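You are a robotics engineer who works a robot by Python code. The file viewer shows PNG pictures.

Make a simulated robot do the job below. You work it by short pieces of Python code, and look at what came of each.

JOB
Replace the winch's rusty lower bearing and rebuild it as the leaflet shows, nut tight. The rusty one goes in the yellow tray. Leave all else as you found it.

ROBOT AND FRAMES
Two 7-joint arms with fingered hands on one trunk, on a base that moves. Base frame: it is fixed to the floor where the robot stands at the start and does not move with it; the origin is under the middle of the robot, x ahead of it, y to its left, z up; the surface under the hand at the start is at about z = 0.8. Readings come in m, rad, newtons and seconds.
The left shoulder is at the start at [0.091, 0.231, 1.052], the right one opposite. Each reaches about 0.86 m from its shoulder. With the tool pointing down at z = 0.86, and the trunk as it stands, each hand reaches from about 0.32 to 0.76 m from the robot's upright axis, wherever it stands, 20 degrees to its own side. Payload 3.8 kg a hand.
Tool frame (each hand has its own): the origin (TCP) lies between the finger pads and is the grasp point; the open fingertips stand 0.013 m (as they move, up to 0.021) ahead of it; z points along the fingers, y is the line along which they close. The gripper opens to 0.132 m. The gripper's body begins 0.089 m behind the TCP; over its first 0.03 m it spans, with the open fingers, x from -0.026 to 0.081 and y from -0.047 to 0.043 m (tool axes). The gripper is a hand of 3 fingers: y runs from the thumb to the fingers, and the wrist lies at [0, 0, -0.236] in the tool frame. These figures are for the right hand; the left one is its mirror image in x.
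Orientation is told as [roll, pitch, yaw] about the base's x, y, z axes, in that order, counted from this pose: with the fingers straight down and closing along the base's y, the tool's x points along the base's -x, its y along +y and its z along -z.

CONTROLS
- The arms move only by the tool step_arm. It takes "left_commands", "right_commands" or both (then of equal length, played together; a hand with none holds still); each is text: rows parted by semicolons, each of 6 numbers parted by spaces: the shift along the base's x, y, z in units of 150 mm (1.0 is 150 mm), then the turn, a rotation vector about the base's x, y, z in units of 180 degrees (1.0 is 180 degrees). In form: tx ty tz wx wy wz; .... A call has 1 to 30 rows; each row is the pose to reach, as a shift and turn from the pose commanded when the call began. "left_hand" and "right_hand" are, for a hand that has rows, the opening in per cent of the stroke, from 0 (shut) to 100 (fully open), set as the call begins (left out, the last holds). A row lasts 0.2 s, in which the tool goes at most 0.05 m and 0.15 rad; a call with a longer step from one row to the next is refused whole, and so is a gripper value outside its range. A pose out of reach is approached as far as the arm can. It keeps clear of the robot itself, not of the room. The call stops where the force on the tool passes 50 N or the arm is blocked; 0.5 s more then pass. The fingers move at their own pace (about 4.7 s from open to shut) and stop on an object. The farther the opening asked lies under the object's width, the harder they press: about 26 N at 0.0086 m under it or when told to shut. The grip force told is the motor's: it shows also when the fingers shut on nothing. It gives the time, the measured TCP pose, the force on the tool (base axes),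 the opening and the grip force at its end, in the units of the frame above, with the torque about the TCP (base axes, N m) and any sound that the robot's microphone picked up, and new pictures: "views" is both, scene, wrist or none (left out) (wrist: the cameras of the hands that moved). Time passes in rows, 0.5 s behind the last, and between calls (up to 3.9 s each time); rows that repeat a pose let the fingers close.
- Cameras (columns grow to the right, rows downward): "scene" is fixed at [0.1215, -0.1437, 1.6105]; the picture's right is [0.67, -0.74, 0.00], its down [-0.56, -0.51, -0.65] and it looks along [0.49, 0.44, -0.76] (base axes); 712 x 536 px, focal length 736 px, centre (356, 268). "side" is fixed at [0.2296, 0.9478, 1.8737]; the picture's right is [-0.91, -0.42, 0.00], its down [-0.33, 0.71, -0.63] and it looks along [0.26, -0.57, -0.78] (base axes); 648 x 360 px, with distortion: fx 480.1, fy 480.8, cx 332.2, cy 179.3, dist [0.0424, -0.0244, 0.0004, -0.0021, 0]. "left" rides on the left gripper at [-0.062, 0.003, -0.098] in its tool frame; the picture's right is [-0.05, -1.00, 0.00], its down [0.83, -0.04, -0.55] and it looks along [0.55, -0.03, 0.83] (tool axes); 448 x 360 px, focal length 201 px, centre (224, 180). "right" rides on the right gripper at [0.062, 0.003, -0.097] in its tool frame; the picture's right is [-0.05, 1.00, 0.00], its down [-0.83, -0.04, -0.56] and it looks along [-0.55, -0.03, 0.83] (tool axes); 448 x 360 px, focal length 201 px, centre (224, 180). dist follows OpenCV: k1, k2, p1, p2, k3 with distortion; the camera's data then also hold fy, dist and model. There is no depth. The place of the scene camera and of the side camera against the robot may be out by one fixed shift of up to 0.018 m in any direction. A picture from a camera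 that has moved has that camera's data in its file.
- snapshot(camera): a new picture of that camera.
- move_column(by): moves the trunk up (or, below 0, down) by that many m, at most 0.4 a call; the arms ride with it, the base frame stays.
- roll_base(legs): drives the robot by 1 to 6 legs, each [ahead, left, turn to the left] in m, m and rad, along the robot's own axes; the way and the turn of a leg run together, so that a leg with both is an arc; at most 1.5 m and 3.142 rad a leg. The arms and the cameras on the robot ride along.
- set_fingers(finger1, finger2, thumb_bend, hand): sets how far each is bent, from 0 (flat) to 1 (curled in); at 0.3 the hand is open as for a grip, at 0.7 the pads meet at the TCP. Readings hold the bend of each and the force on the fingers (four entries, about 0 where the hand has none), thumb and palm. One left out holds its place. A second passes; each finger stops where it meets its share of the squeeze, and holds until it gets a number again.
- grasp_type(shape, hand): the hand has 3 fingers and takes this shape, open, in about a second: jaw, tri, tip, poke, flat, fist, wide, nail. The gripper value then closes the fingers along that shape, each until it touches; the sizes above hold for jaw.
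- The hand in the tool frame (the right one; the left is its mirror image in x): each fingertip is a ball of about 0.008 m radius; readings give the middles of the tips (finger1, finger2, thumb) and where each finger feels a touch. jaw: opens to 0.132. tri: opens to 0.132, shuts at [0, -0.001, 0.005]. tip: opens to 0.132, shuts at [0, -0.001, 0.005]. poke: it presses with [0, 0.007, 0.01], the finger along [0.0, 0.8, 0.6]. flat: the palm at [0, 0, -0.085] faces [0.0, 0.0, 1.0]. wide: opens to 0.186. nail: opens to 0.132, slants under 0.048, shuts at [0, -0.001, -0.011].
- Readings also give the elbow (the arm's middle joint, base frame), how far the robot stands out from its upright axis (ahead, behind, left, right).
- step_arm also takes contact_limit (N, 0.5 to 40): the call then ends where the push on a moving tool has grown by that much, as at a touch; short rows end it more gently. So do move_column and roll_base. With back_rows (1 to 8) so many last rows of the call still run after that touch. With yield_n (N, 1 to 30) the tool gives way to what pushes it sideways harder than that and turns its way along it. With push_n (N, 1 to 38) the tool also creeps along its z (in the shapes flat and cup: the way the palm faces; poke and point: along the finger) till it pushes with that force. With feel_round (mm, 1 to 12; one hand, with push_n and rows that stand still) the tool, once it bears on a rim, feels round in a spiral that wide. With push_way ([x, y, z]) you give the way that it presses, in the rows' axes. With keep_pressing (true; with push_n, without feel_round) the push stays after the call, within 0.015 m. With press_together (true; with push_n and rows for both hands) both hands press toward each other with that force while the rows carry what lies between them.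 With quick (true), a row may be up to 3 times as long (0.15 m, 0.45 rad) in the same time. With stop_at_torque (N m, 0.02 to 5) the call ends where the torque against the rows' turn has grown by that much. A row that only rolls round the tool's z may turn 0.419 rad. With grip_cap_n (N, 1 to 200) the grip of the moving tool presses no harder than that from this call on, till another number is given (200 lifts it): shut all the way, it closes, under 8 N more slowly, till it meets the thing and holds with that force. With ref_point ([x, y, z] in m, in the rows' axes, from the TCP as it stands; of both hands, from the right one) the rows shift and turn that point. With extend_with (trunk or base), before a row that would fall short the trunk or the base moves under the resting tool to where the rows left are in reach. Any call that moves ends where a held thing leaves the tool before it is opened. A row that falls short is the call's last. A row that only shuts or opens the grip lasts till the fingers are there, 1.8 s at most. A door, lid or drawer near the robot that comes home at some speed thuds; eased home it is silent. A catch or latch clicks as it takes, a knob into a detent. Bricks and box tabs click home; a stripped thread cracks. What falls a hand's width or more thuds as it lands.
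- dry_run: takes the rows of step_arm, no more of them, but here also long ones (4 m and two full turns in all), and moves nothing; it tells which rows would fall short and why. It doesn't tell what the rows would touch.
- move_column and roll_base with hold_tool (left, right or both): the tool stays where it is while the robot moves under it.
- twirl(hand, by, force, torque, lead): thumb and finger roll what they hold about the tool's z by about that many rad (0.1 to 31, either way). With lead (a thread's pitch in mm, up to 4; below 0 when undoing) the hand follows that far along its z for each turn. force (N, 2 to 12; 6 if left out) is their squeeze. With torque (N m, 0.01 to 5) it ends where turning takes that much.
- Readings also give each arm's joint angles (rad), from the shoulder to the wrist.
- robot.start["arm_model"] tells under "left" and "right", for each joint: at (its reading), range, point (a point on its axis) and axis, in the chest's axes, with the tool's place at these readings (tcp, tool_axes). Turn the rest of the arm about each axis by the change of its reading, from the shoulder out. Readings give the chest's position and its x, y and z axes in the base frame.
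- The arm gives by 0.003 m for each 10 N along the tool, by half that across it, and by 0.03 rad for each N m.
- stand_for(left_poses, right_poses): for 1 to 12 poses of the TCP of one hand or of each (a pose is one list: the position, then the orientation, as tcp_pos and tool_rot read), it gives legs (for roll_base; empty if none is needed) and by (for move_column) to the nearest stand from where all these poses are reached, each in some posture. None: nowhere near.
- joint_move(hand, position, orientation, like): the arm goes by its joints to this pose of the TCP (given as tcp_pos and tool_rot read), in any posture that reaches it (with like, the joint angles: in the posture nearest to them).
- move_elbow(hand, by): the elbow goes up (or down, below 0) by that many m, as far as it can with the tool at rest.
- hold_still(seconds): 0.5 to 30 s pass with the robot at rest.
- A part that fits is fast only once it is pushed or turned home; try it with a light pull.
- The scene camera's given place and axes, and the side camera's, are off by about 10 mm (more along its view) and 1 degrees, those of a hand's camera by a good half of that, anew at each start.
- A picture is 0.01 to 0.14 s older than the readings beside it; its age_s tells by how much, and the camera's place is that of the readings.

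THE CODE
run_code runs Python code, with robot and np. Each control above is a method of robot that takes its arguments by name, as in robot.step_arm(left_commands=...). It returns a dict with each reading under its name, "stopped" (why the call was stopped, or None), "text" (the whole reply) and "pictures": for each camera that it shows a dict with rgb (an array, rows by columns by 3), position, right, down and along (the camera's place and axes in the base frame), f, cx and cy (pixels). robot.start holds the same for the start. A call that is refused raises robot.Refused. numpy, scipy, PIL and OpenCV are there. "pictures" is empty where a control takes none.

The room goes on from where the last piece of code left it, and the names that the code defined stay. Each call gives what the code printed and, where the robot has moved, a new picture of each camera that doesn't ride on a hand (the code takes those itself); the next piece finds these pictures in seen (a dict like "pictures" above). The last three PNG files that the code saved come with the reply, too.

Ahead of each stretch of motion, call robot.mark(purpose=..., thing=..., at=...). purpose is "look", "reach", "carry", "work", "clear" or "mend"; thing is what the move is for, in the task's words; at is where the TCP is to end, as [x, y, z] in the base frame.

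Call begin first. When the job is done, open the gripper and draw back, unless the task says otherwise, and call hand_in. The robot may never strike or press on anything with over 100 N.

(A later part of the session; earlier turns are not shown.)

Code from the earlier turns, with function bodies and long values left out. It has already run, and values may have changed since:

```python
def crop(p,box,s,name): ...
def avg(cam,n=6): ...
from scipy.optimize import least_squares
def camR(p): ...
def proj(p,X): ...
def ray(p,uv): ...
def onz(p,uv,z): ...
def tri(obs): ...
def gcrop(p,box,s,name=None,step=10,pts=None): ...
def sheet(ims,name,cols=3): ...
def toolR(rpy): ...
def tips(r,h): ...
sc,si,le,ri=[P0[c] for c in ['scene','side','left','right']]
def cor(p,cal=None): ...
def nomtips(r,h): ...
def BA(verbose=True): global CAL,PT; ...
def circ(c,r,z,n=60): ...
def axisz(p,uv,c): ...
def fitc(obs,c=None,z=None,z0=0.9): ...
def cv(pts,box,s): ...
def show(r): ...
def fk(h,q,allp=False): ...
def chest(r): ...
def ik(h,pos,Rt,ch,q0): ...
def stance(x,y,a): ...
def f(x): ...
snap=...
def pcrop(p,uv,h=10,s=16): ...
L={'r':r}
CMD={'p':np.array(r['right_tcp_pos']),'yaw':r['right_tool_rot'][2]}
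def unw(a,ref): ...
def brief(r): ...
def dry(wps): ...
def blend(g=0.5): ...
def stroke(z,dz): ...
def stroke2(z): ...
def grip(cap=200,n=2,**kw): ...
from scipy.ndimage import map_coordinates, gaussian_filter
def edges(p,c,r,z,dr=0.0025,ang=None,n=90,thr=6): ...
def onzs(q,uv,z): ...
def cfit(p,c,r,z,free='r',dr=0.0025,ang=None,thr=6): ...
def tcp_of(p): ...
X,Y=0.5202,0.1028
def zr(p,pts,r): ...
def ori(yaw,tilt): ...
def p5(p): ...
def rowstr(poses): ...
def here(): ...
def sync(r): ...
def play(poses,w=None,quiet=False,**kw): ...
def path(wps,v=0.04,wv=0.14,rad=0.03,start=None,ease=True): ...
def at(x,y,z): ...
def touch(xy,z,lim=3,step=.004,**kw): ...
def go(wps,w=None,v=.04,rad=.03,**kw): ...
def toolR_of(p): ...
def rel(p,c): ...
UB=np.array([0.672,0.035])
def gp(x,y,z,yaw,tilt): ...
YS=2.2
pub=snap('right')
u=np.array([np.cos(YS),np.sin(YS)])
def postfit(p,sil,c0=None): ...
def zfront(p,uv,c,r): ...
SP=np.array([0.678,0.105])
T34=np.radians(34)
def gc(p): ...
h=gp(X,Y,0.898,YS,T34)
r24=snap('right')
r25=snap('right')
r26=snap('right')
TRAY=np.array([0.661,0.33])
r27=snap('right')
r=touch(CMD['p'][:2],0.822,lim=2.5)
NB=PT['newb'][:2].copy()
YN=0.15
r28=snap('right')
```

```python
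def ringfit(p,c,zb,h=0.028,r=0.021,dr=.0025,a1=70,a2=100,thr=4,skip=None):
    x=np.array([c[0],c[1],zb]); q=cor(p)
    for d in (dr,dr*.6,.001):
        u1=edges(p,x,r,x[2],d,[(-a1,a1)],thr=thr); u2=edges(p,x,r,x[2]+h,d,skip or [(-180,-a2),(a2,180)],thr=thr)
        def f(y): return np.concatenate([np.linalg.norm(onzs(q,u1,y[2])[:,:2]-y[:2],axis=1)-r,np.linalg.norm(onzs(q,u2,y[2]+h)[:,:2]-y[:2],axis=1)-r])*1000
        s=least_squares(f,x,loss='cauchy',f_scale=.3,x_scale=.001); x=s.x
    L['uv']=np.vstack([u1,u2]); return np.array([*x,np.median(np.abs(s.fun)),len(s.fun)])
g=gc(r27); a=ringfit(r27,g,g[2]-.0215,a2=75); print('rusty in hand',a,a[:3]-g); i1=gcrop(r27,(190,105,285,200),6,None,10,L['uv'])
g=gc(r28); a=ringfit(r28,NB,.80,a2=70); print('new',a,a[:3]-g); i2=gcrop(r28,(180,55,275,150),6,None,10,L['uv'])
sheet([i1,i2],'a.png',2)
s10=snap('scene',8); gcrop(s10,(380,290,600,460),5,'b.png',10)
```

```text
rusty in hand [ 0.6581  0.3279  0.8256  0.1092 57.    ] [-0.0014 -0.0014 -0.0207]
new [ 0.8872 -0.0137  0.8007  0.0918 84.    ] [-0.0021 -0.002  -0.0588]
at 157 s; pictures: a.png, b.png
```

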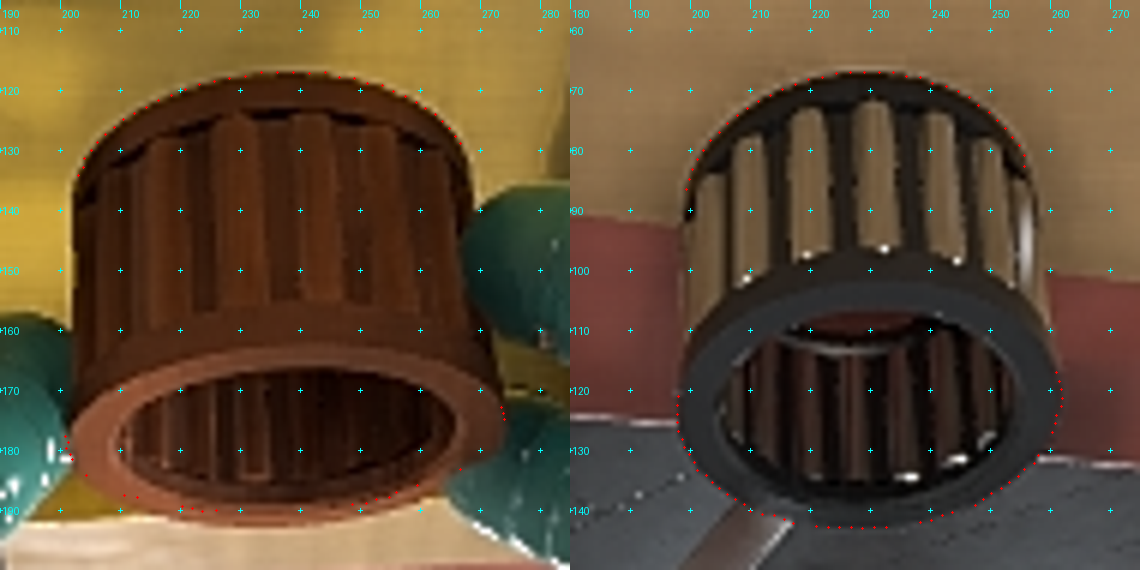

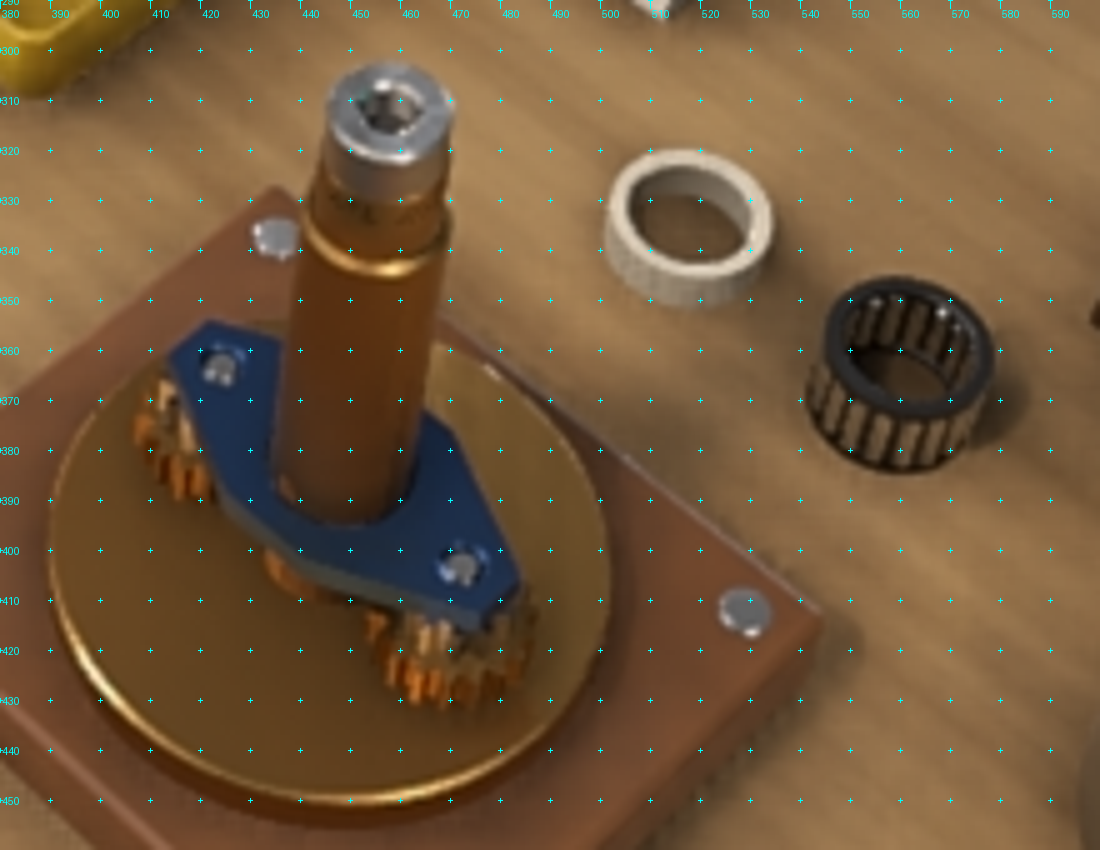

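```python
def fl(f,l,z=0):
    y=CMD['yaw']; return np.array([f*np.cos(y)-l*np.sin(y),f*np.sin(y)+l*np.cos(y),z,0,0])
def tofl(d):
    y=CMD['yaw']; return np.array([d[0]*np.cos(y)+d[1]*np.sin(y),-d[0]*np.sin(y)+d[1]*np.cos(y),*d[2:3]])
blend(.6)
h=here()+fl(-.0008,-.0022,-.039)
play(path([h],v=.015),w=0.054)
p=snap('right'); a=ringfit(p,NB-[.002,0],.80,a2=75); o=tofl(a[:3]-gc(p)); print(a,o)
e=o-[-.0016,.0005,-.020]; print('err',e); assert np.abs(e).max()<.005
h=here()+fl(*(e*0.8))
r=play([h]*5,w=0,grip_cap_n=12)
if min(r['right_finger forces'][0],r['right_finger forces'][4])<2: r=play([h]*3)
r29=snap('right'); a=ringfit(r29,a,.80,a2=75); print(a,tofl(a[:3]-gc(r29))); gcrop(r29,(100,30,380,250),4,'a.png',20)
```

```text
t 158.3 stop: None | tcp [0.8842, -0.0164, 0.8254] [0.002, -0.591, 0.148] cmd [ 0.8852 -0.0155  0.825   0.1476  0.5934] 
   F [-0.2, -0.5, -0.7] M [0.02, 0.01, 0.0] w 0.0542 g 0.1 ff [0.1, 0.0, 0.0, 0.0, 0.1, 0.1] 
   tips [[0.012, 0.034, 0.0053], [-0.0122, 0.034, 0.0052], [0.0004, -0.0364, 0.0037]] q [2.15, 1.59, -1.824, 1.724, 1.22, -0.927, -0.408]
   > right joints allow a turn about the tool's z of: [3.491, -2.618]
[ 0.8878 -0.013   0.8006  0.0945 75.    ] [-0.0005  0.0011 -0.0206]
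err [ 0.0011  0.0006 -0.0006]
t 159.7 stop: None | tcp [0.886, -0.0148, 0.8248] [0.001, -0.59, 0.147] cmd [ 0.886  -0.0148  0.8245  0.1476  0.5934] 
   F [-0.1, -1.2, 0.6] M [-0.01, 0.01, 0.02] w 0.0363 g 11.6 ff [4.4, 4.6, 0.1, 0.0, 9.4, 0.0] 
   tips [[0.0115, 0.0244, 0.0052], [-0.0115, 0.0257, 0.0053], [-0.0001, -0.0258, 0.0033]] q [2.149, 1.587, -1.822, 1.717, 1.223, -0.925, -0.414]
   > right_mean force: [-0.28, 0.06, 0.06]
   > right_touch: [[0.0102, 0.0205, 0.0059], [-0.0087, 0.0195, 0.0036], [-0.0003, -0.0195, 0.0042]]
   > right joints allow a turn about the tool's z of: [3.491, -2.618]
[ 0.8884 -0.0134  0.8006  0.1026 65.    ] [-0.0023  0.0007 -0.0204]
at 160 s; pictures: scene, side, a.png
```

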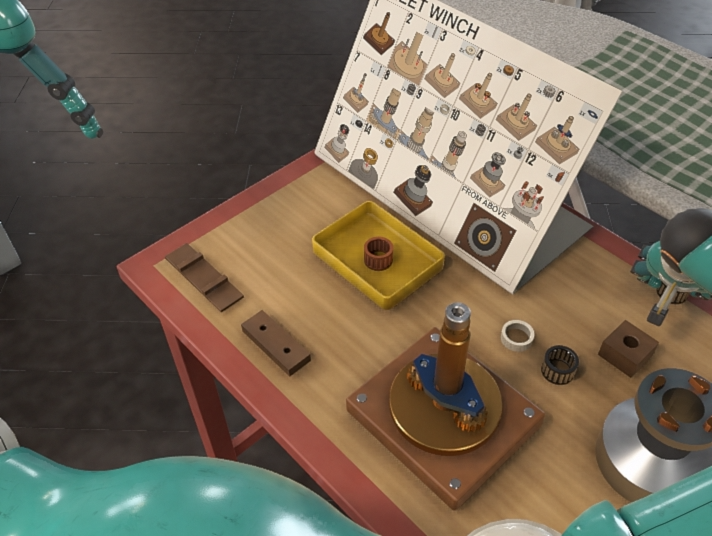

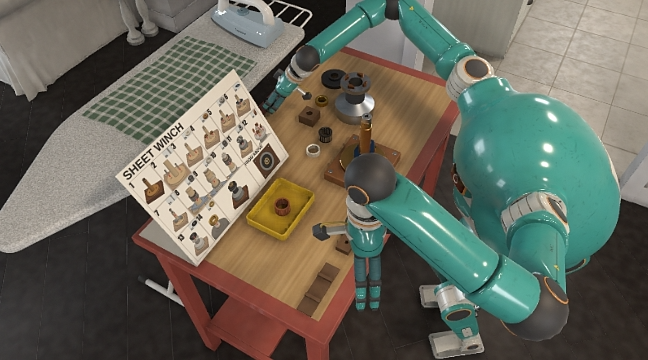

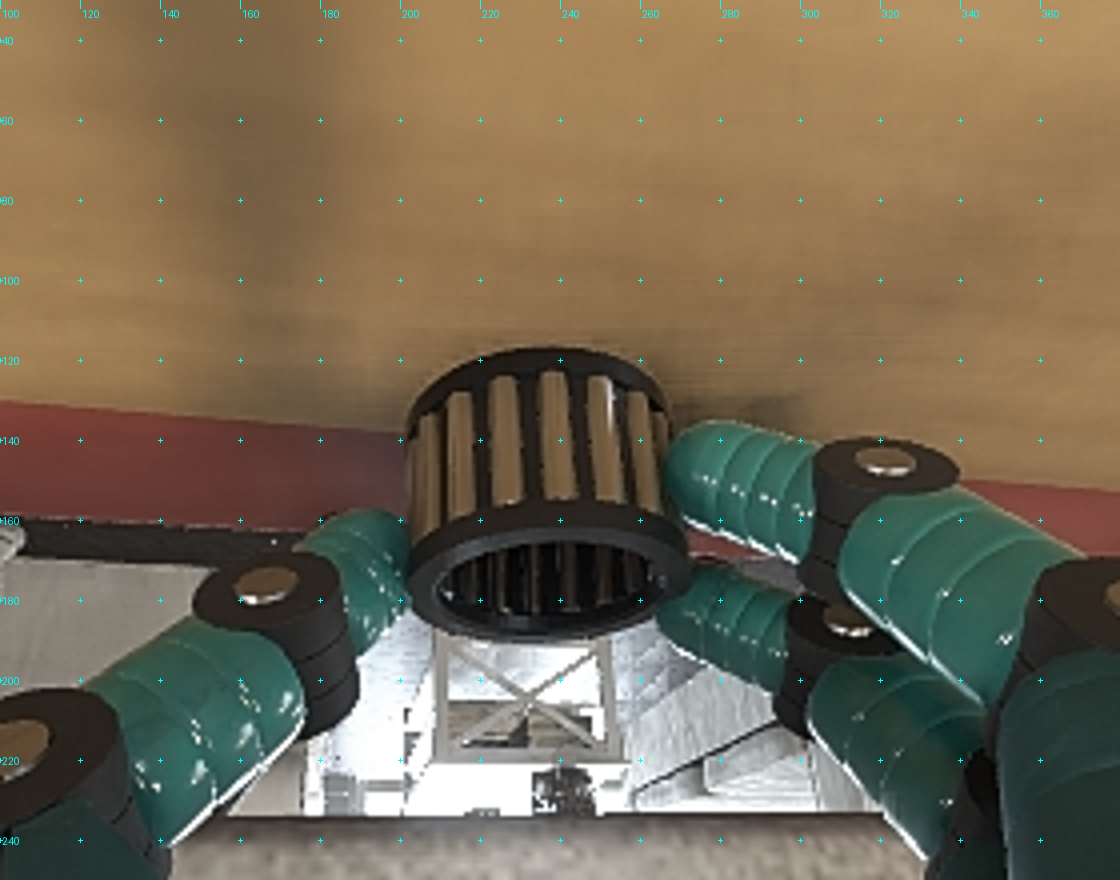

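```python
robot.mark(purpose='carry',thing='new bearing',at=list(gp(X,Y,0.8985,YS,T34)[:3]))
tx,ty=np.array([X,Y])+0.0012*u
go([at(*CMD['p'][:2],0.90),gp(0.72,0.04,1.04,1.2,T34),gp(tx,ty,1.06,YS,T34),gp(tx,ty,1.042,YS,T34)],rad=.04,v=.035)
def rodfit(p,segs,c0=None):
    q=cor(p); c=np.array([X,Y]) if c0 is None else np.array(c0[:2]); im=p['rgb'].astype(float)
    for dr in (.004,.002,.001):
        d=c-q['position'][:2]; D=np.linalg.norm(d); d/=D; n=np.array([-d[1],d[0]]); sil=[]; al=[]
        for r,z0,z1 in segs:
            us=[]; re=r/np.sqrt(1-(r/D)**2)
            for z in np.linspace(z0,z1,12):
                for sg in (-1,1):
                    rs=np.linspace(re-dr,re+dr,41); uv=proj(q,np.column_stack([c+sg*rs[:,None]*n,z+0*rs]))
                    if uv[:,1].min()<2 or uv[:,1].max()>im.shape[0]-2: continue
                    pr=np.stack([map_coordinates(im[...,k],[uv[:,1]-.5,uv[:,0]-.5],order=1,mode='nearest') for k in range(3)],1)
                    sp=np.linalg.norm(uv[1]-uv[0]); g=np.linalg.norm(gaussian_filter(np.gradient(pr,axis=0),(0.5/sp,0),mode='nearest'),axis=1)/sp
                    i=np.argmax(g)
                    if 1<i<39 and g[i]>6: us.append(uv[i])
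            sil+=[(r,ray(q,uv)) for uv in us]; al+=us
        def f(x): return np.array([abs((x-a[:2])@np.array([-dd[1],dd[0]])/np.linalg.norm(dd[:2]))-r for r,(a,dd) in sil])*1000
        s=least_squares(f,c,loss='cauchy',f_scale=.3,x_scale=.001); c=s.x
    L['uv']=np.array(al); return np.array([*c,np.median(np.abs(s.fun)),len(al)])
r30=snap('right')
for p in (r26,r30):
    g=gc(p); a=ringfit(p,g[:2]-.002*u,g[2]-.0205,a2=75); u1=L['uv']; b=rodfit(p,[(.016,.91,.97)]); u2=L['uv']; c=cfit(p,(X,Y),.016,.9755,'n',ang=[(-70,70)],dr=.002); u3=L['uv']
    print(g,'ring',a,tofl(a[:3]-g),'post',b,tofl(b[:2]-a[:2]),'shoulder',c,tofl(c[:2]-a[:2]))
sheet([gcrop(r26,(180,0,290,200),6,None,10),gcrop(r30,(180,0,290,200),6,None,10,np.vstack([u1,u2,u3]))],'a.png',2)
```

```text
t 163.7 stop: None | tcp [0.5217, 0.0996, 1.0475] [0.006, -0.59, 2.195] cmd [0.521  0.1016 1.0459 2.2    0.5934] 
   F [0.4, -1.0, -0.7] M [-0.01, 0.02, -0.03] w 0.0364 g 12.2 ff [5.2, 5.2, 0.0, 0.1, 10.9, 0.1] 
   tips [[0.0115, 0.0244, 0.0052], [-0.012, 0.0248, 0.0051], [-0.0001, -0.0258, 0.0033]] q [2.546, 1.702, -1.473, 2.079, 2.487, -1.351, -2.292]
   > right_touch: [[0.0099, 0.0201, 0.0054], [-0.0092, 0.0194, 0.0035], [0.0002, -0.0201, 0.0039]]
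   > right joints allow a turn about the tool's z of: [5.236, -0.698]
[0.5196 0.1035 1.0428] ring [ 0.5196  0.1013  1.0222  0.1305 53.    ] [-0.0018  0.0013 -0.0205] post [ 0.5199  0.1012  0.0948 24.    ] [-0.0003 -0.0002] shoulder [ 0.5193  0.1029  0.9755  0.016   0.1439 21.    ] [ 0.0014 -0.0007]
[0.5196 0.1005 1.0432] ring [ 0.5208  0.0978  1.0234  0.1696 59.    ] [-0.0029  0.0006 -0.0198] post [ 0.5188  0.1022  0.1005 21.    ] [ 0.0047 -0.001 ] shoulder [ 0.5196  0.1013  0.9755  0.016   0.0925 33.    ] [ 0.0036 -0.0011]
at 164 s; pictures: scene, side, a.png
```

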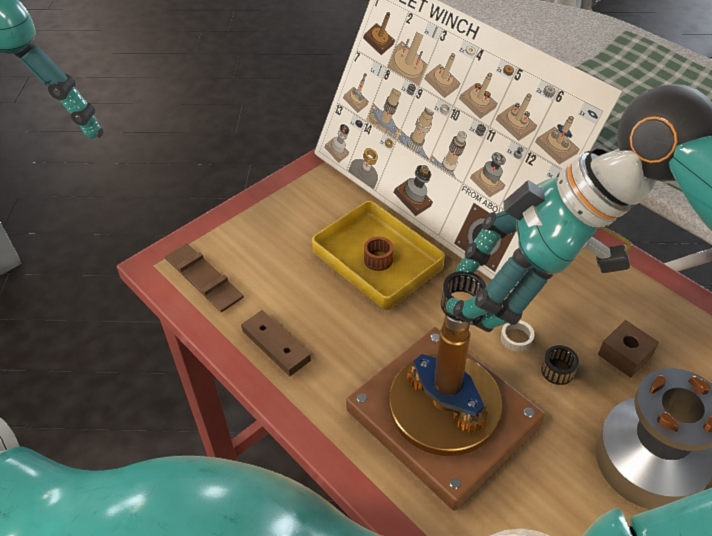

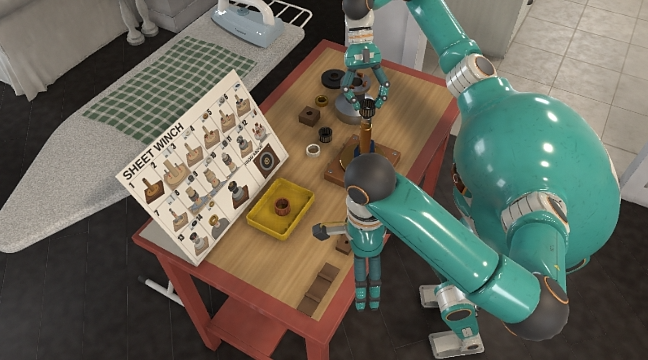

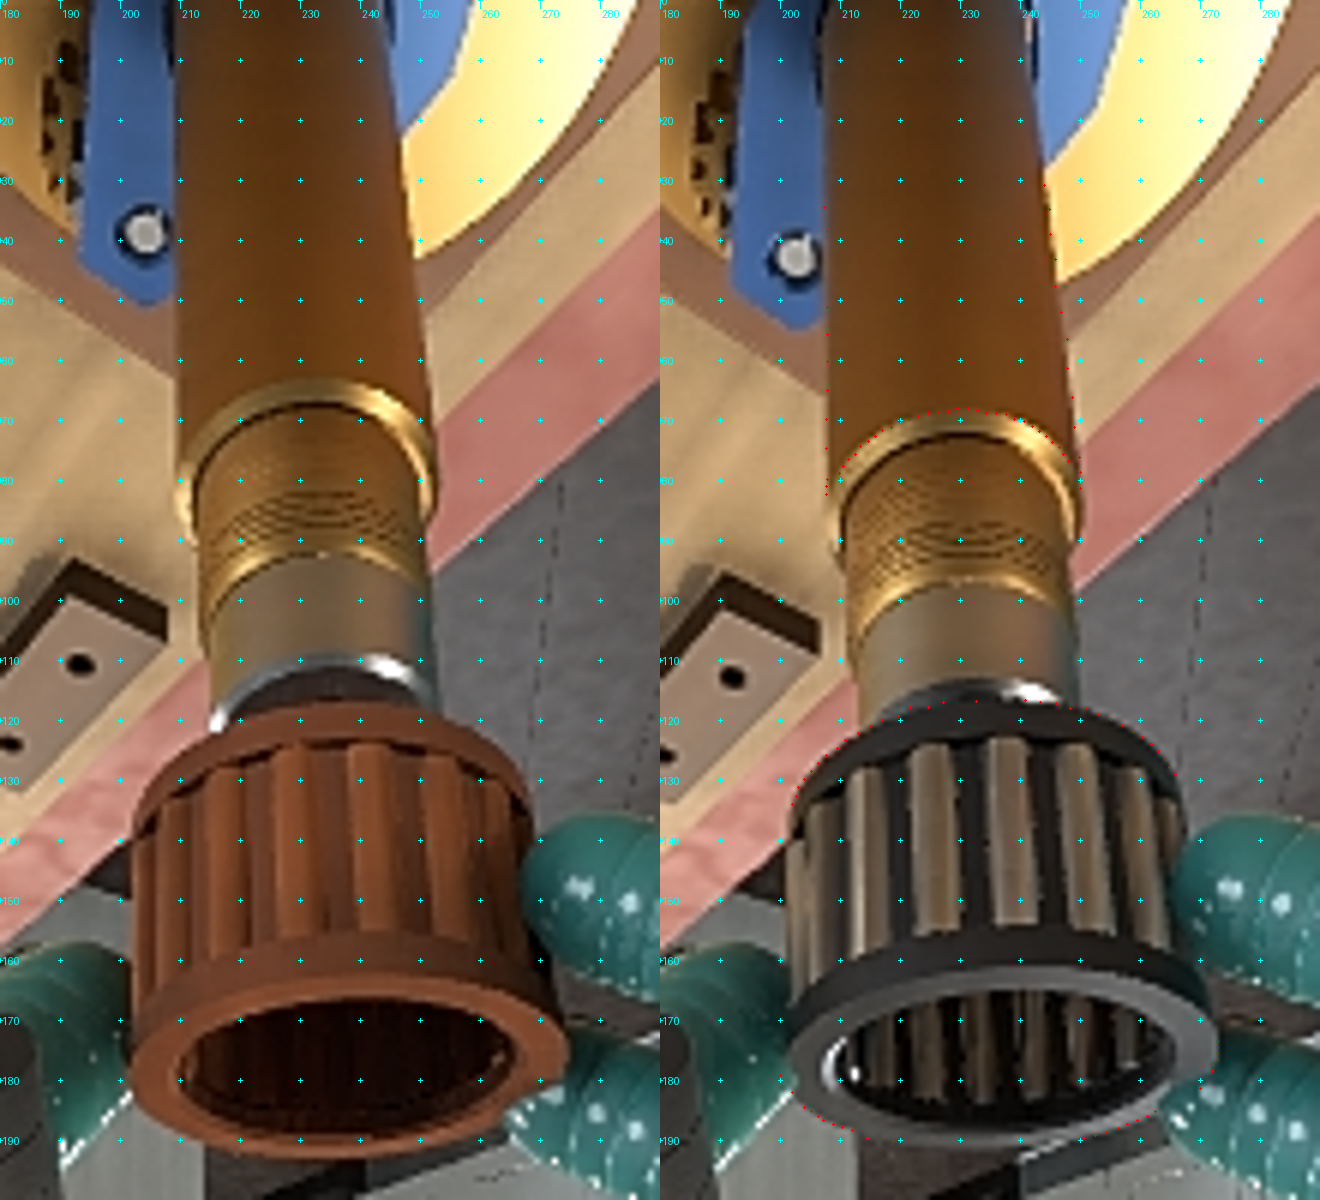

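```python
h=here()+fl(.003,-.001,-.005)
r=play(path([h,h+[0,0,-.033,0,0]],v=.005,ease=False,rad=.002),contact_limit=4)
def ringpost(zb=-.0204,h=.028,show=True):
    p=snap('right'); g=gc(p); uu=fl(1,0)[:2]; a=ringfit(p,g[:2]-.002*uu,g[2]+zb,h=h,skip=[(-115,-70),(70,115)],dr=.0018); u1=L['uv']; b=rodfit(p,[(.016,.925 if h<.02 else .885,min(.972,a[2]-.006))]); u2=L['uv']
    print('g',g,'ring',a,tofl(a[:3]-g),'post',b,'post-ring',tofl(b[:2]-a[:2]),'post-g',tofl(b[:2]-g[:2]))
    gcrop(p,(150,20,320,260),5,'a.png',10,np.vstack([u1,u2])); return p,a,b
r31,a,b=ringpost()
```

```text
t 165.7 stop: None | tcp [0.521, 0.1035, 1.009] [0.007, -0.589, 2.196] cmd [0.5201 0.1047 1.0079 2.2    0.5934] 
   F [-0.6, -0.5, 0.3] M [0.0, 0.0, 0.0] w 0.0364 g 12.0 ff [5.7, 5.4, 0.0, 0.0, 10.9, 0.1] 
   tips [[0.0115, 0.0244, 0.0052], [-0.012, 0.0248, 0.0051], [-0.0001, -0.0258, 0.0033]] q [2.468, 1.71, -1.491, 2.152, 2.433, -1.255, -2.311]
   > right_touch: [[0.01, 0.0197, 0.0066], [-0.0082, 0.02, 0.0035], [-0.0001, -0.0201, 0.0037]]
   > right joints allow a turn about the tool's z of: [5.411, -0.698]
g [0.5186 0.1067 1.005 ] ring [ 0.5196  0.1041  0.985   0.0955 47.    ] [-0.0027  0.0007 -0.0201] post [ 0.5201  0.1021  0.109  21.    ] post-ring [-0.0019  0.0008] post-g [-0.0046  0.0015]
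at 166 s; pictures: scene, side, a.png
```

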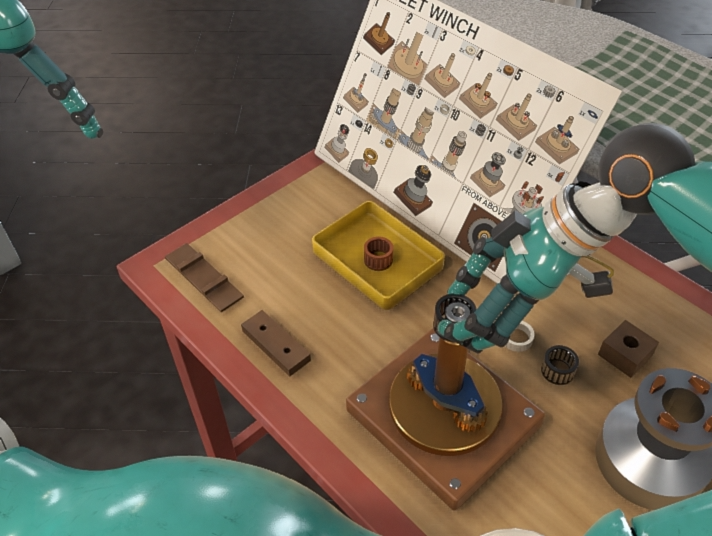

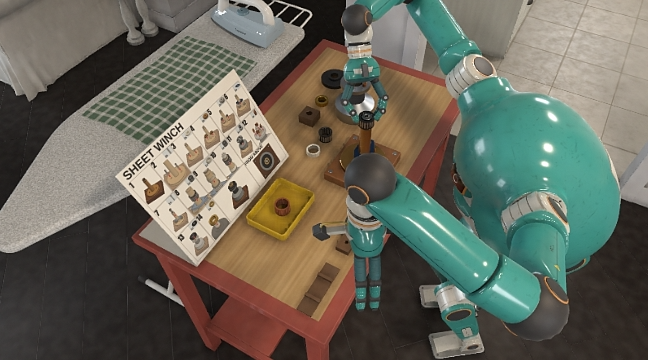

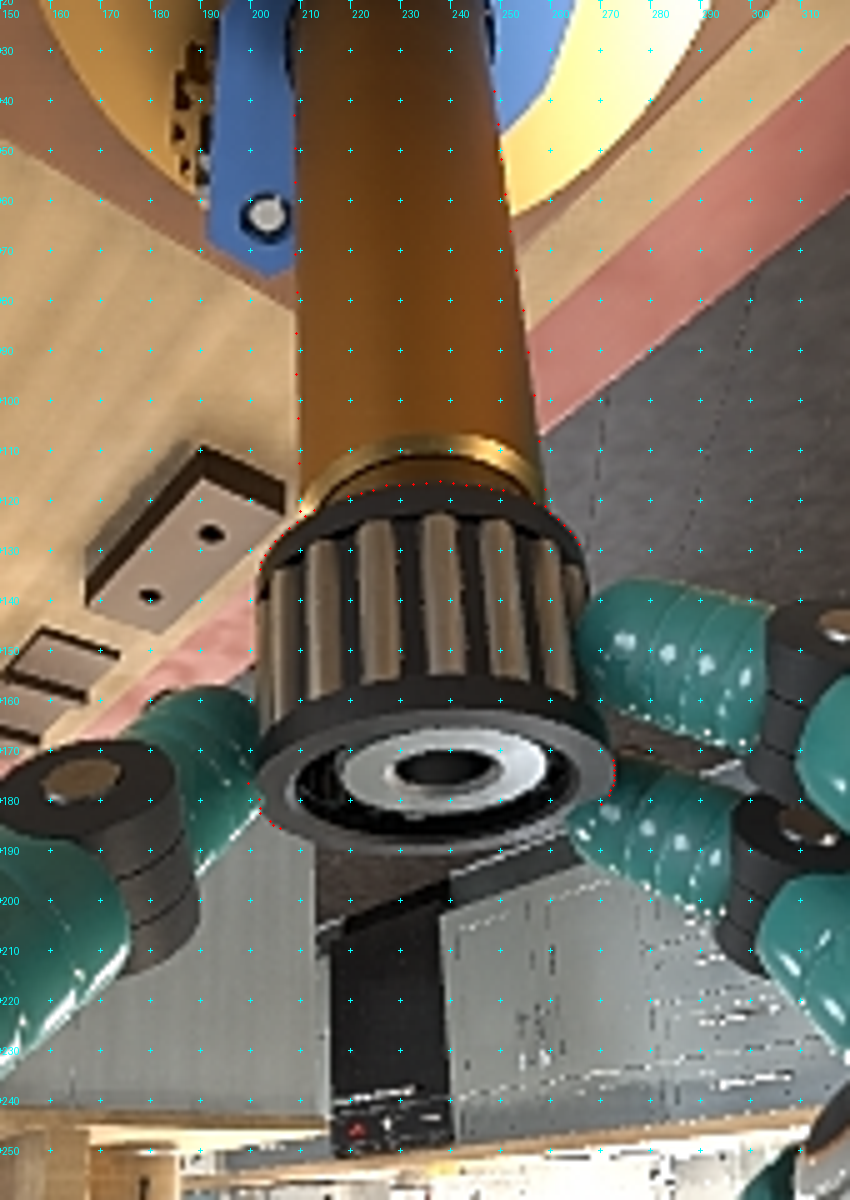

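```python
h=here()+fl(-.0017,.0007,-.004)
r=play(path([h,h+[0,0,-.055,0,0]],v=.005,ease=False,rad=.002),contact_limit=6)
r32,a,b=ringpost()
```

```text
t 168.5 stop: None | tcp [0.5202, 0.1004, 0.9513] [0.005, -0.589, 2.196] cmd [0.5205 0.1029 0.9489 2.2    0.5934] 
   F [2.1, -1.7, 0.2] M [0.04, -0.03, -0.02] w 0.0367 g 11.6 ff [5.4, 5.1, 0.0, 0.0, 11.7, 0.0] 
   tips [[0.0124, 0.0247, 0.003], [-0.012, 0.0248, 0.0051], [-0.0001, -0.0258, 0.0033]] q [2.403, 1.738, -1.604, 2.243, 2.344, -1.114, -2.372]
   > right_touch: [[0.0102, 0.0194, 0.005], [-0.0091, 0.0206, 0.003], [0.0006, -0.0207, 0.0045]]
   > right joints allow a turn about the tool's z of: [5.411, -0.524]
g [0.5192 0.1041 0.9461] ring [ 0.5204  0.1013  0.9261  0.101  53.    ] [-0.0029  0.0006 -0.02  ] post [ 0.5197  0.1027  0.1604 19.    ] post-ring [ 0.0016 -0.0002] post-g [-0.0013  0.0004]
at 168 s; pictures: scene, side, a.png
```

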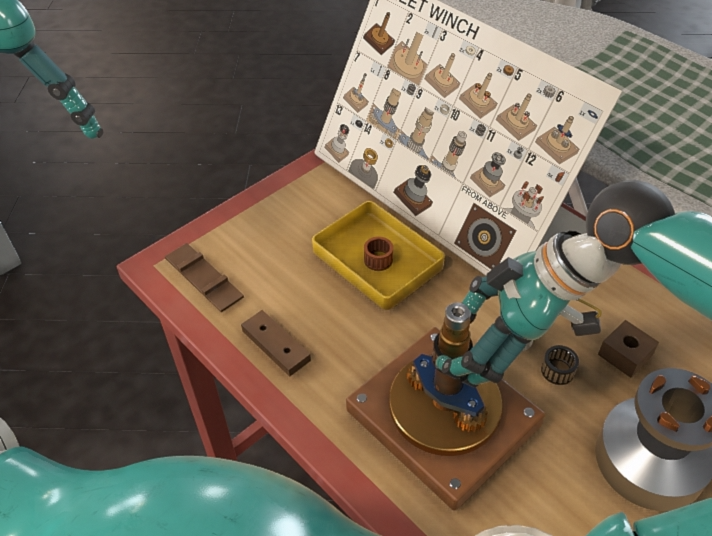

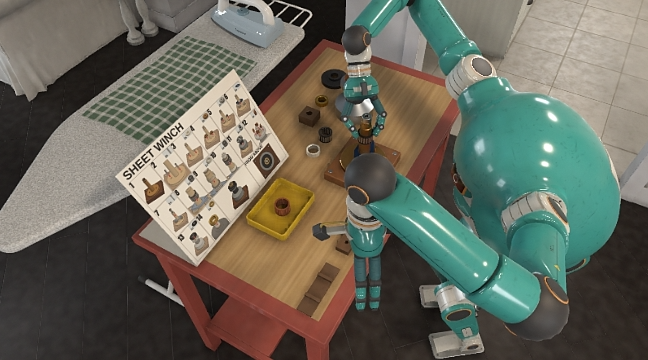

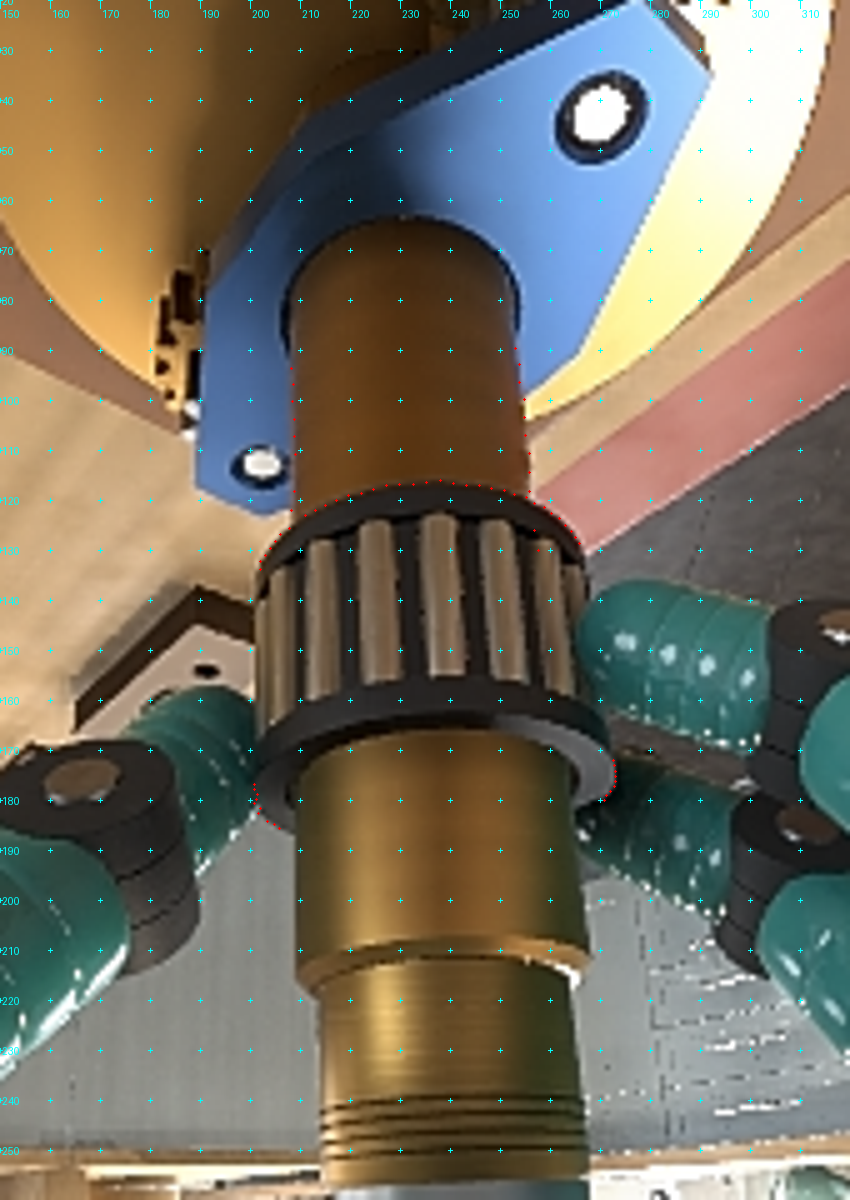

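```python
h=here()+[.0006,-.0005,-.005,0,0]
r=play(path([h,h+[0,0,-.050,0,0]],v=.005,ease=False,rad=.002),contact_limit=5)
r33=snap('right'); g=gc(r33); a=ringfit(r33,g[:2]-.002*u,g[2]-.02,skip=[(-115,-70),(70,115)],dr=.0018); print(g,a)
sheet([gcrop(r24,(150,60,320,360),4,None,10),gcrop(r33,(150,60,320,360),4,None,10)],'a.png',2)
```

```text
t 171.4 stop: stopped in row 12 (right hand): the force on the tool changed by as much as was asked; the commanded pose now lies on the row's line, as far along as the tool got | tcp [0.5223, 0.1, 0.9042] [0.007, -0.59, 2.195] cmd [0.5223 0.1    0.9042 2.2    0.5934] 
   F [-0.3, 0.1, 0.7] M [-0.01, -0.01, -0.01] w 0.037 g 12.0 ff [6.3, 5.9, 0.0, 0.0, 11.8, 0.0] 
   tips [[0.0124, 0.0247, 0.003], [-0.012, 0.0248, 0.0051], [-0.0001, -0.0258, 0.0033]] q [2.29, 1.731, -1.635, 2.285, 2.258, -1.009, -2.407]
   > right_touch: [[0.0105, 0.0199, 0.0049], [-0.0093, 0.0202, 0.0033], [0.0009, -0.02, 0.0047]]
   > right joints allow a turn about the tool's z of: [5.585, -0.524]
   > stopped in row 12 (right hand): the force on the tool changed by as much as was asked; the commanded pose now lies on the row's line, as far along as the tool got
[0.5188 0.1027 0.9009] [ 0.5198  0.0999  0.8813  0.0961 50.    ]
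at 171 s; pictures: scene, side, a.png
```

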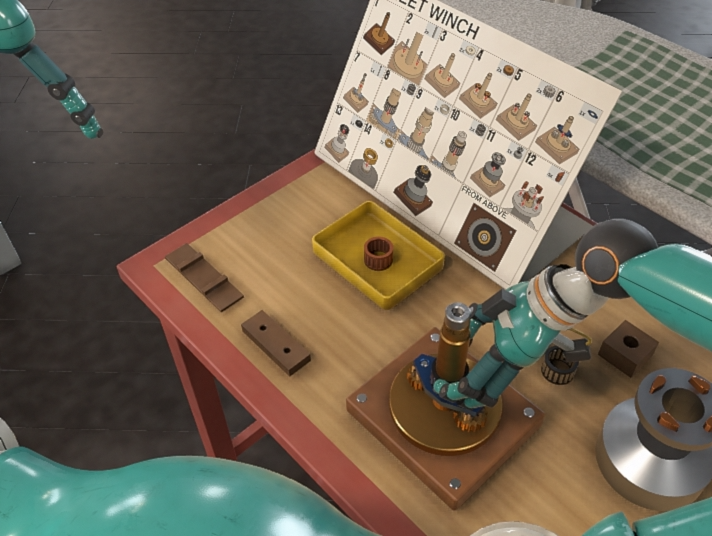

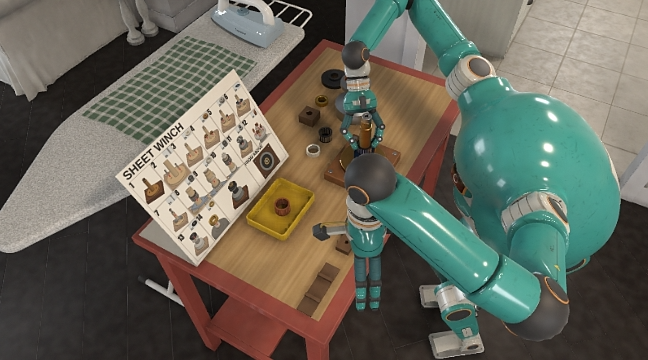

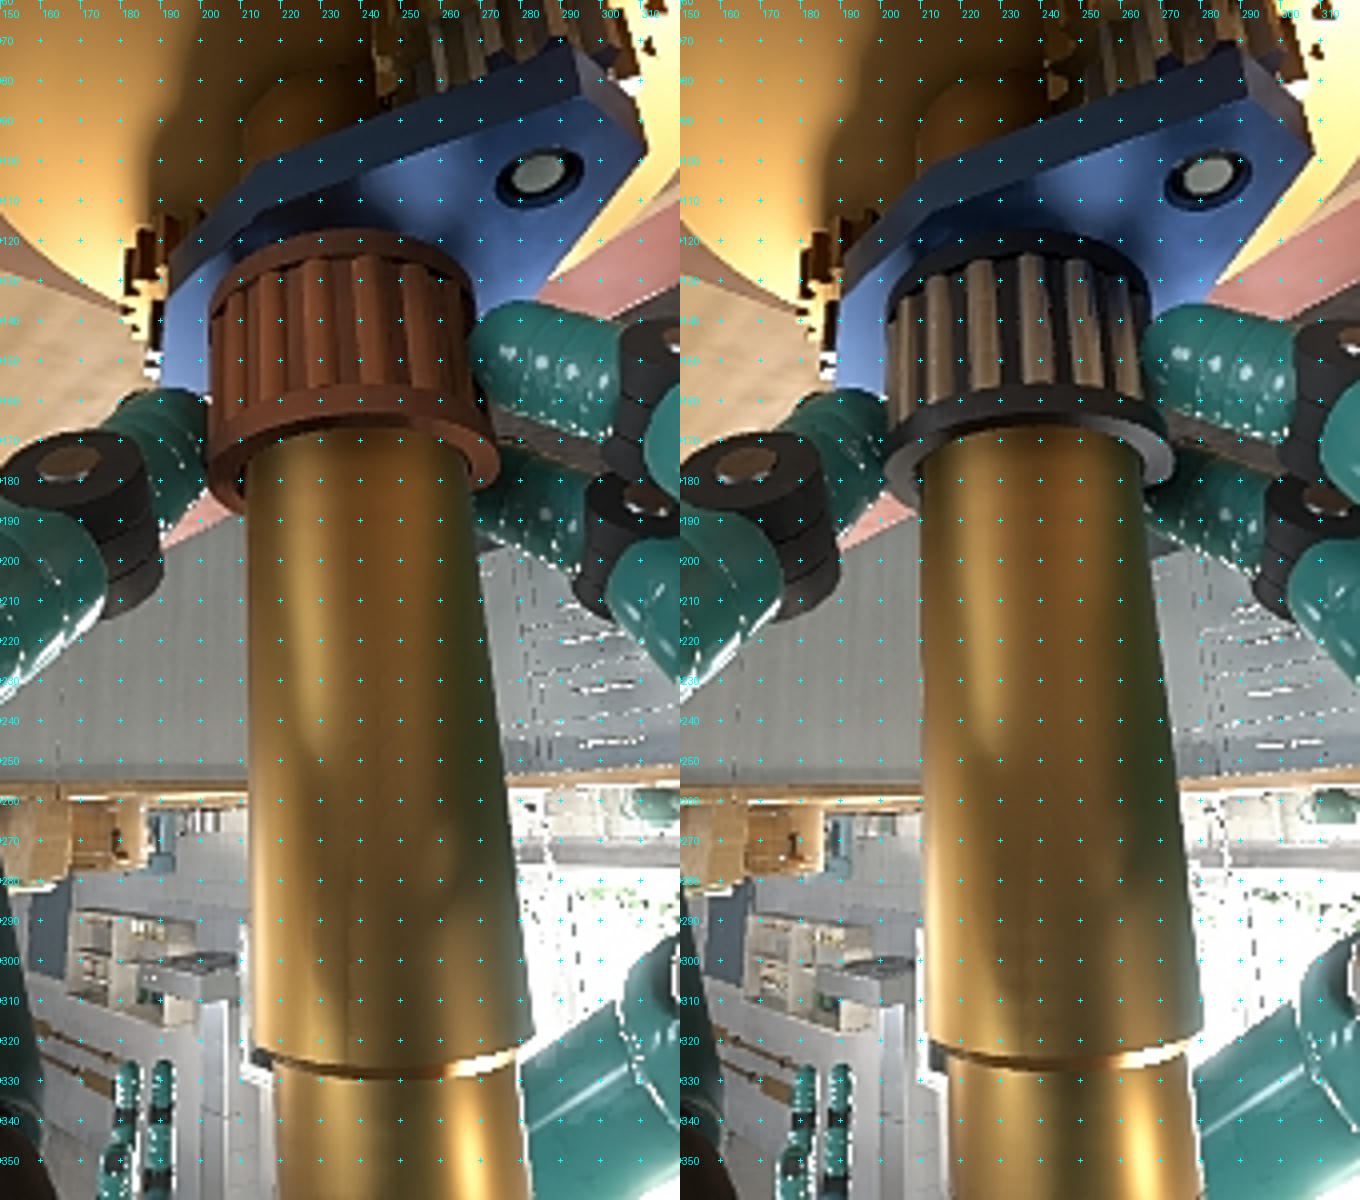

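```python
robot.mark(purpose='clear',thing='new bearing',at=list(gp(*(np.array([X,Y])-0.07*u),0.925,YS,T34)[:3]))
play([here()],w=0.062); blend(.6)
assert L['r']['right_width']>.055
a=ringfit(s10,SP,.80,h=.014,a2=75,dr=.003); c=cfit(s10,SP,.021,.814,'n',ang=[(-180,-80),(80,180)],dr=.003); print(a,c); SP=c[:2]
robot.mark(purpose='reach',thing='spacer',at=[*SP,0.815])
go([gp(*(np.array([X,Y])-0.07*u),0.925,YS,T34),(SP[0]-.02,SP[1]-.01,0.90,1.6,0.05),(*SP,0.85,1.5,0)],v=.03,rad=.02,w=0.062)
r34=snap('right'); a=ringfit(r34,SP,.80,h=.014,a2=75,dr=.003); o=tofl(a[:3]-gc(r34)); print(gc(r34),a,o); gcrop(r34,(100,30,380,250),4,'a.png',20,L['uv'])
```

```text
t 172.7 stop: None | tcp [0.5224, 0.1, 0.904] [0.007, -0.59, 2.195] cmd [0.5223 0.1    0.9042 2.2    0.5934] 
   F [-0.2, -0.7, 0.3] M [0.03, -0.01, 0.01] w 0.0609 g 0.1 ff [0.0, 0.0, 0.0, 0.0, 0.0, 0.0] 
   tips [[0.0123, 0.0395, 0.0045], [-0.0119, 0.0386, 0.0051], [-0.0002, -0.0401, 0.0038]] q [2.29, 1.731, -1.635, 2.283, 2.26, -1.007, -2.409]
   > right_mean force: [0.25, 0.1, 0.36]
   > right joints allow a turn about the tool's z of: [5.585, -0.524]
[ 0.6819  0.1036  0.7969  0.2462 58.    ] [ 0.6795  0.1024  0.814   0.021   0.1686 49.    ]
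t 175.3 stop: None | tcp [0.6813, 0.103, 0.8507] [0.0, 0.002, 1.502] cmd [0.6795 0.1024 0.85   1.5    0.    ] 
   F [0.4, -1.0, 0.3] M [0.03, -0.04, 0.01] w 0.061 g 0.1 ff [0.0, 0.0, 0.1, 0.0, 0.1, 0.0] 
   tips [[0.0107, 0.039, 0.0056], [-0.0119, 0.0396, 0.0043], [-0.0002, -0.0401, 0.0038]] q [2.314, 1.33, -1.738, 1.819, 1.854, -1.365, -1.649]
   > right joints allow a turn about the tool's z of: [4.887, -1.396]
[0.6807 0.1042 0.8456] [ 0.679   0.1024  0.8007  0.1023 82.    ] [-0.002   0.0016 -0.0449]
at 175 s; pictures: scene, side, a.png
```

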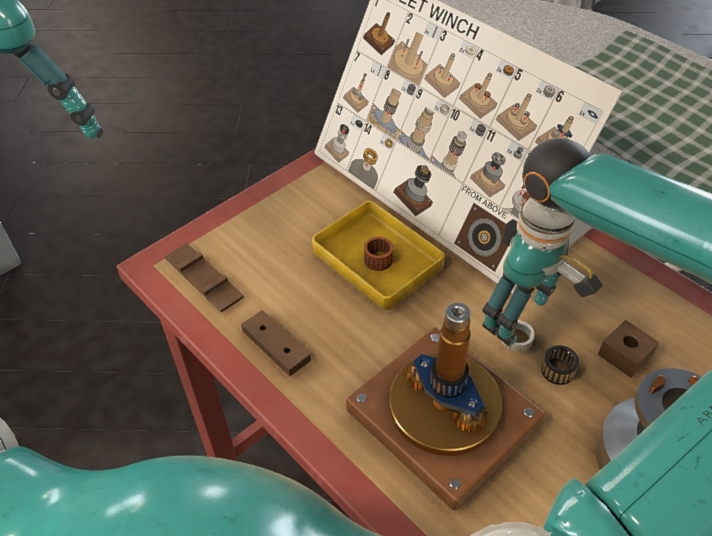

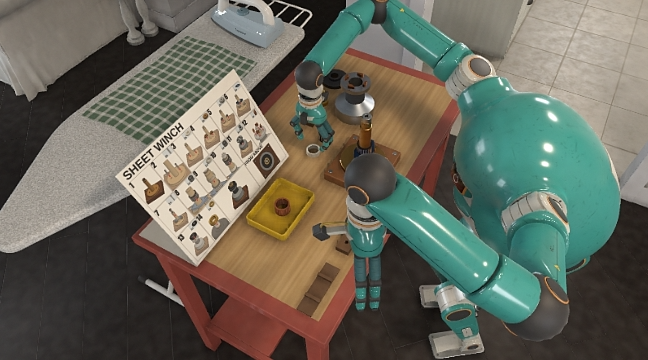

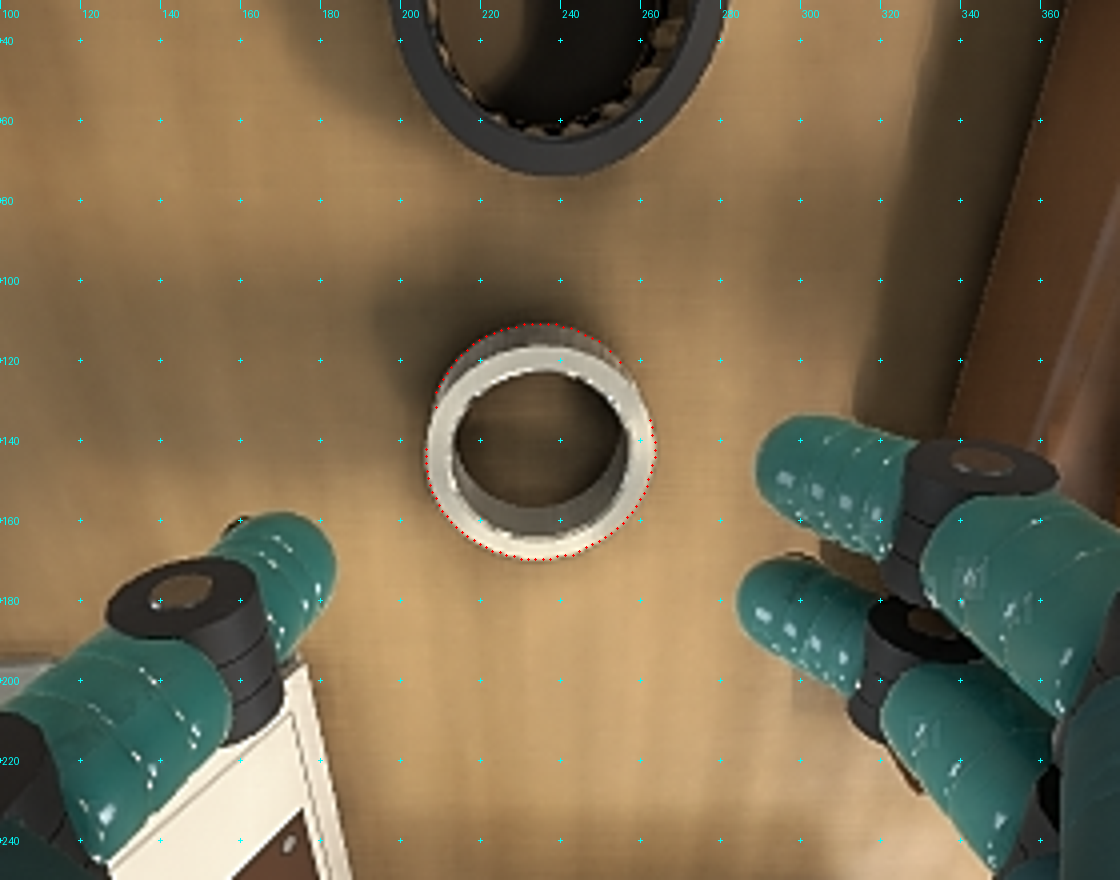

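```python
a0=ringfit(pub,UB,.80,h=.024,a2=75,dr=.002); print('upper bearing as released',a0,tofl(a0[:3]-gc(pub)))
play(path([here()+fl(-.0017,.001,-.0335)],v=.015),w=0.054)
p=snap('right'); a=ringfit(p,SP,.80,h=.014,a2=75,dr=.002); o=tofl(a[:3]-gc(p)); print(a,o)
e=o-[-.0003,.0005,-.011]; print('err',e); assert np.abs(e).max()<.005
h=here()+fl(*(e*0.7))
r=play([h]*5,w=0,grip_cap_n=12)
if min(r['right_finger forces'][0],r['right_finger forces'][4])<2: r=play([h]*3)
r35=snap('right'); a=ringfit(r35,a,.80,h=.014,a2=75,dr=.002); OSP=tofl(a[:3]-gc(r35)); print(a,OSP); gcrop(r35,(100,30,380,250),3,'b.png',20)
assert r['right_finger forces'][4]>4
robot.mark(purpose='carry',thing='spacer',at=[X,Y,0.929])
go([at(*CMD['p'][:2],0.93),at(0.60,0.103,1.05),at(X,Y,1.052),at(X,Y,1.036)],rad=.035,v=.035)
r36=snap('right'); g=gc(r36); a=ringfit(r36,g[:2],g[2]+OSP[2],h=.014,a2=75,dr=.0015); u1=L['uv']; c=cfit(r36,(X,Y),.016,.9755,'n',ang=[(-80,80)],dr=.002); print(g,a,c,tofl(c[:2]-a[:2]))
gcrop(r36,(160,50,310,220),7,'a.png',10,np.vstack([u1,L['uv']]))
s11=snap('scene'); gcrop(s11,(400,240,520,400),6,'c.png',10,proj(cor(s11),circ((X,Y),.021,a[2]+.014)))
```

```text
upper bearing as released [ 0.6722  0.0346  0.8009  0.1909 48.    ] [-0.0006  0.0002 -0.0117]
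t 176.3 stop: None | tcp [0.6765, 0.1009, 0.8166] [0.0, 0.001, 1.504] cmd [0.6783 0.1008 0.8165 1.5    0.    ] 
   F [-0.1, 0.0, -0.2] M [0.0, -0.01, 0.02] w 0.0538 g 0.1 ff [0.1, 0.1, 0.1, 0.0, 0.1, 0.0] 
   tips [[0.0124, 0.0351, 0.0065], [-0.0114, 0.0349, 0.0049], [0.0, -0.0364, 0.0041]] q [2.25, 1.325, -1.749, 1.85, 1.798, -1.3, -1.621]
   > right joints allow a turn about the tool's z of: [4.712, -1.396]
[ 0.6782  0.1019  0.8003  0.075  88.    ] [ 0.001  -0.0026 -0.0106]
err [ 0.0013 -0.0031  0.0004]
t 177.8 stop: None | tcp [0.6774, 0.1021, 0.8169] [-0.001, 0.001, 1.504] cmd [0.6806 0.1015 0.8168 1.5    0.    ] 
   F [-0.3, 0.1, 0.1] M [-0.03, 0.01, 0.02] w 0.034 g 12.1 ff [6.0, 4.8, 0.1, 0.0, 10.5, 0.0] 
   tips [[0.0116, 0.0241, 0.0048], [-0.0116, 0.0246, 0.0048], [0.0008, -0.0265, 0.0037]] q [2.248, 1.318, -1.747, 1.84, 1.799, -1.3, -1.627]
   > right_mean force: [0.15, -0.13, 0.14]
   > right_touch: [[0.0089, 0.0188, 0.0051], [-0.01, 0.0193, 0.005], [0.0, -0.0189, 0.0041]]
   > right joints allow a turn about the tool's z of: [4.887, -1.396]
[ 0.6793  0.1048  0.7953  0.3437 35.    ] [ 0.0011 -0.0012 -0.017 ]
t 180.5 stop: None | tcp [0.5203, 0.1031, 1.0338] [0.007, 0.001, 1.501] cmd [0.5202 0.1028 1.036  1.5    0.    ] 
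   F [0.2, 0.0, -0.2] M [0.02, 0.0, 0.01] w 0.0341 g 12.5 ff [5.5, 5.5, 0.0, 0.1, 10.8, 0.0] 
   tips [[0.0116, 0.0241, 0.0048], [-0.0121, 0.0242, 0.0049], [0.0008, -0.0265, 0.0037]] q [2.69, 1.332, -1.477, 2.046, 2.239, -1.695, -1.248]
   > right_touch: [[0.0096, 0.0186, 0.0047], [-0.0109, 0.019, 0.0053], [-0.0001, -0.0199, 0.0045]]
   > right joints allow a turn about the tool's z of: [4.363, -1.92]
[0.5189 0.1052 1.0309] [ 0.5188  0.1082  1.0083  0.2381 55.    ] [ 0.5183  0.1032  0.9755  0.016   0.0673 37.    ] [-0.005   0.0001]
at 180 s; pictures: scene, side, b.png, a.png, c.png
```

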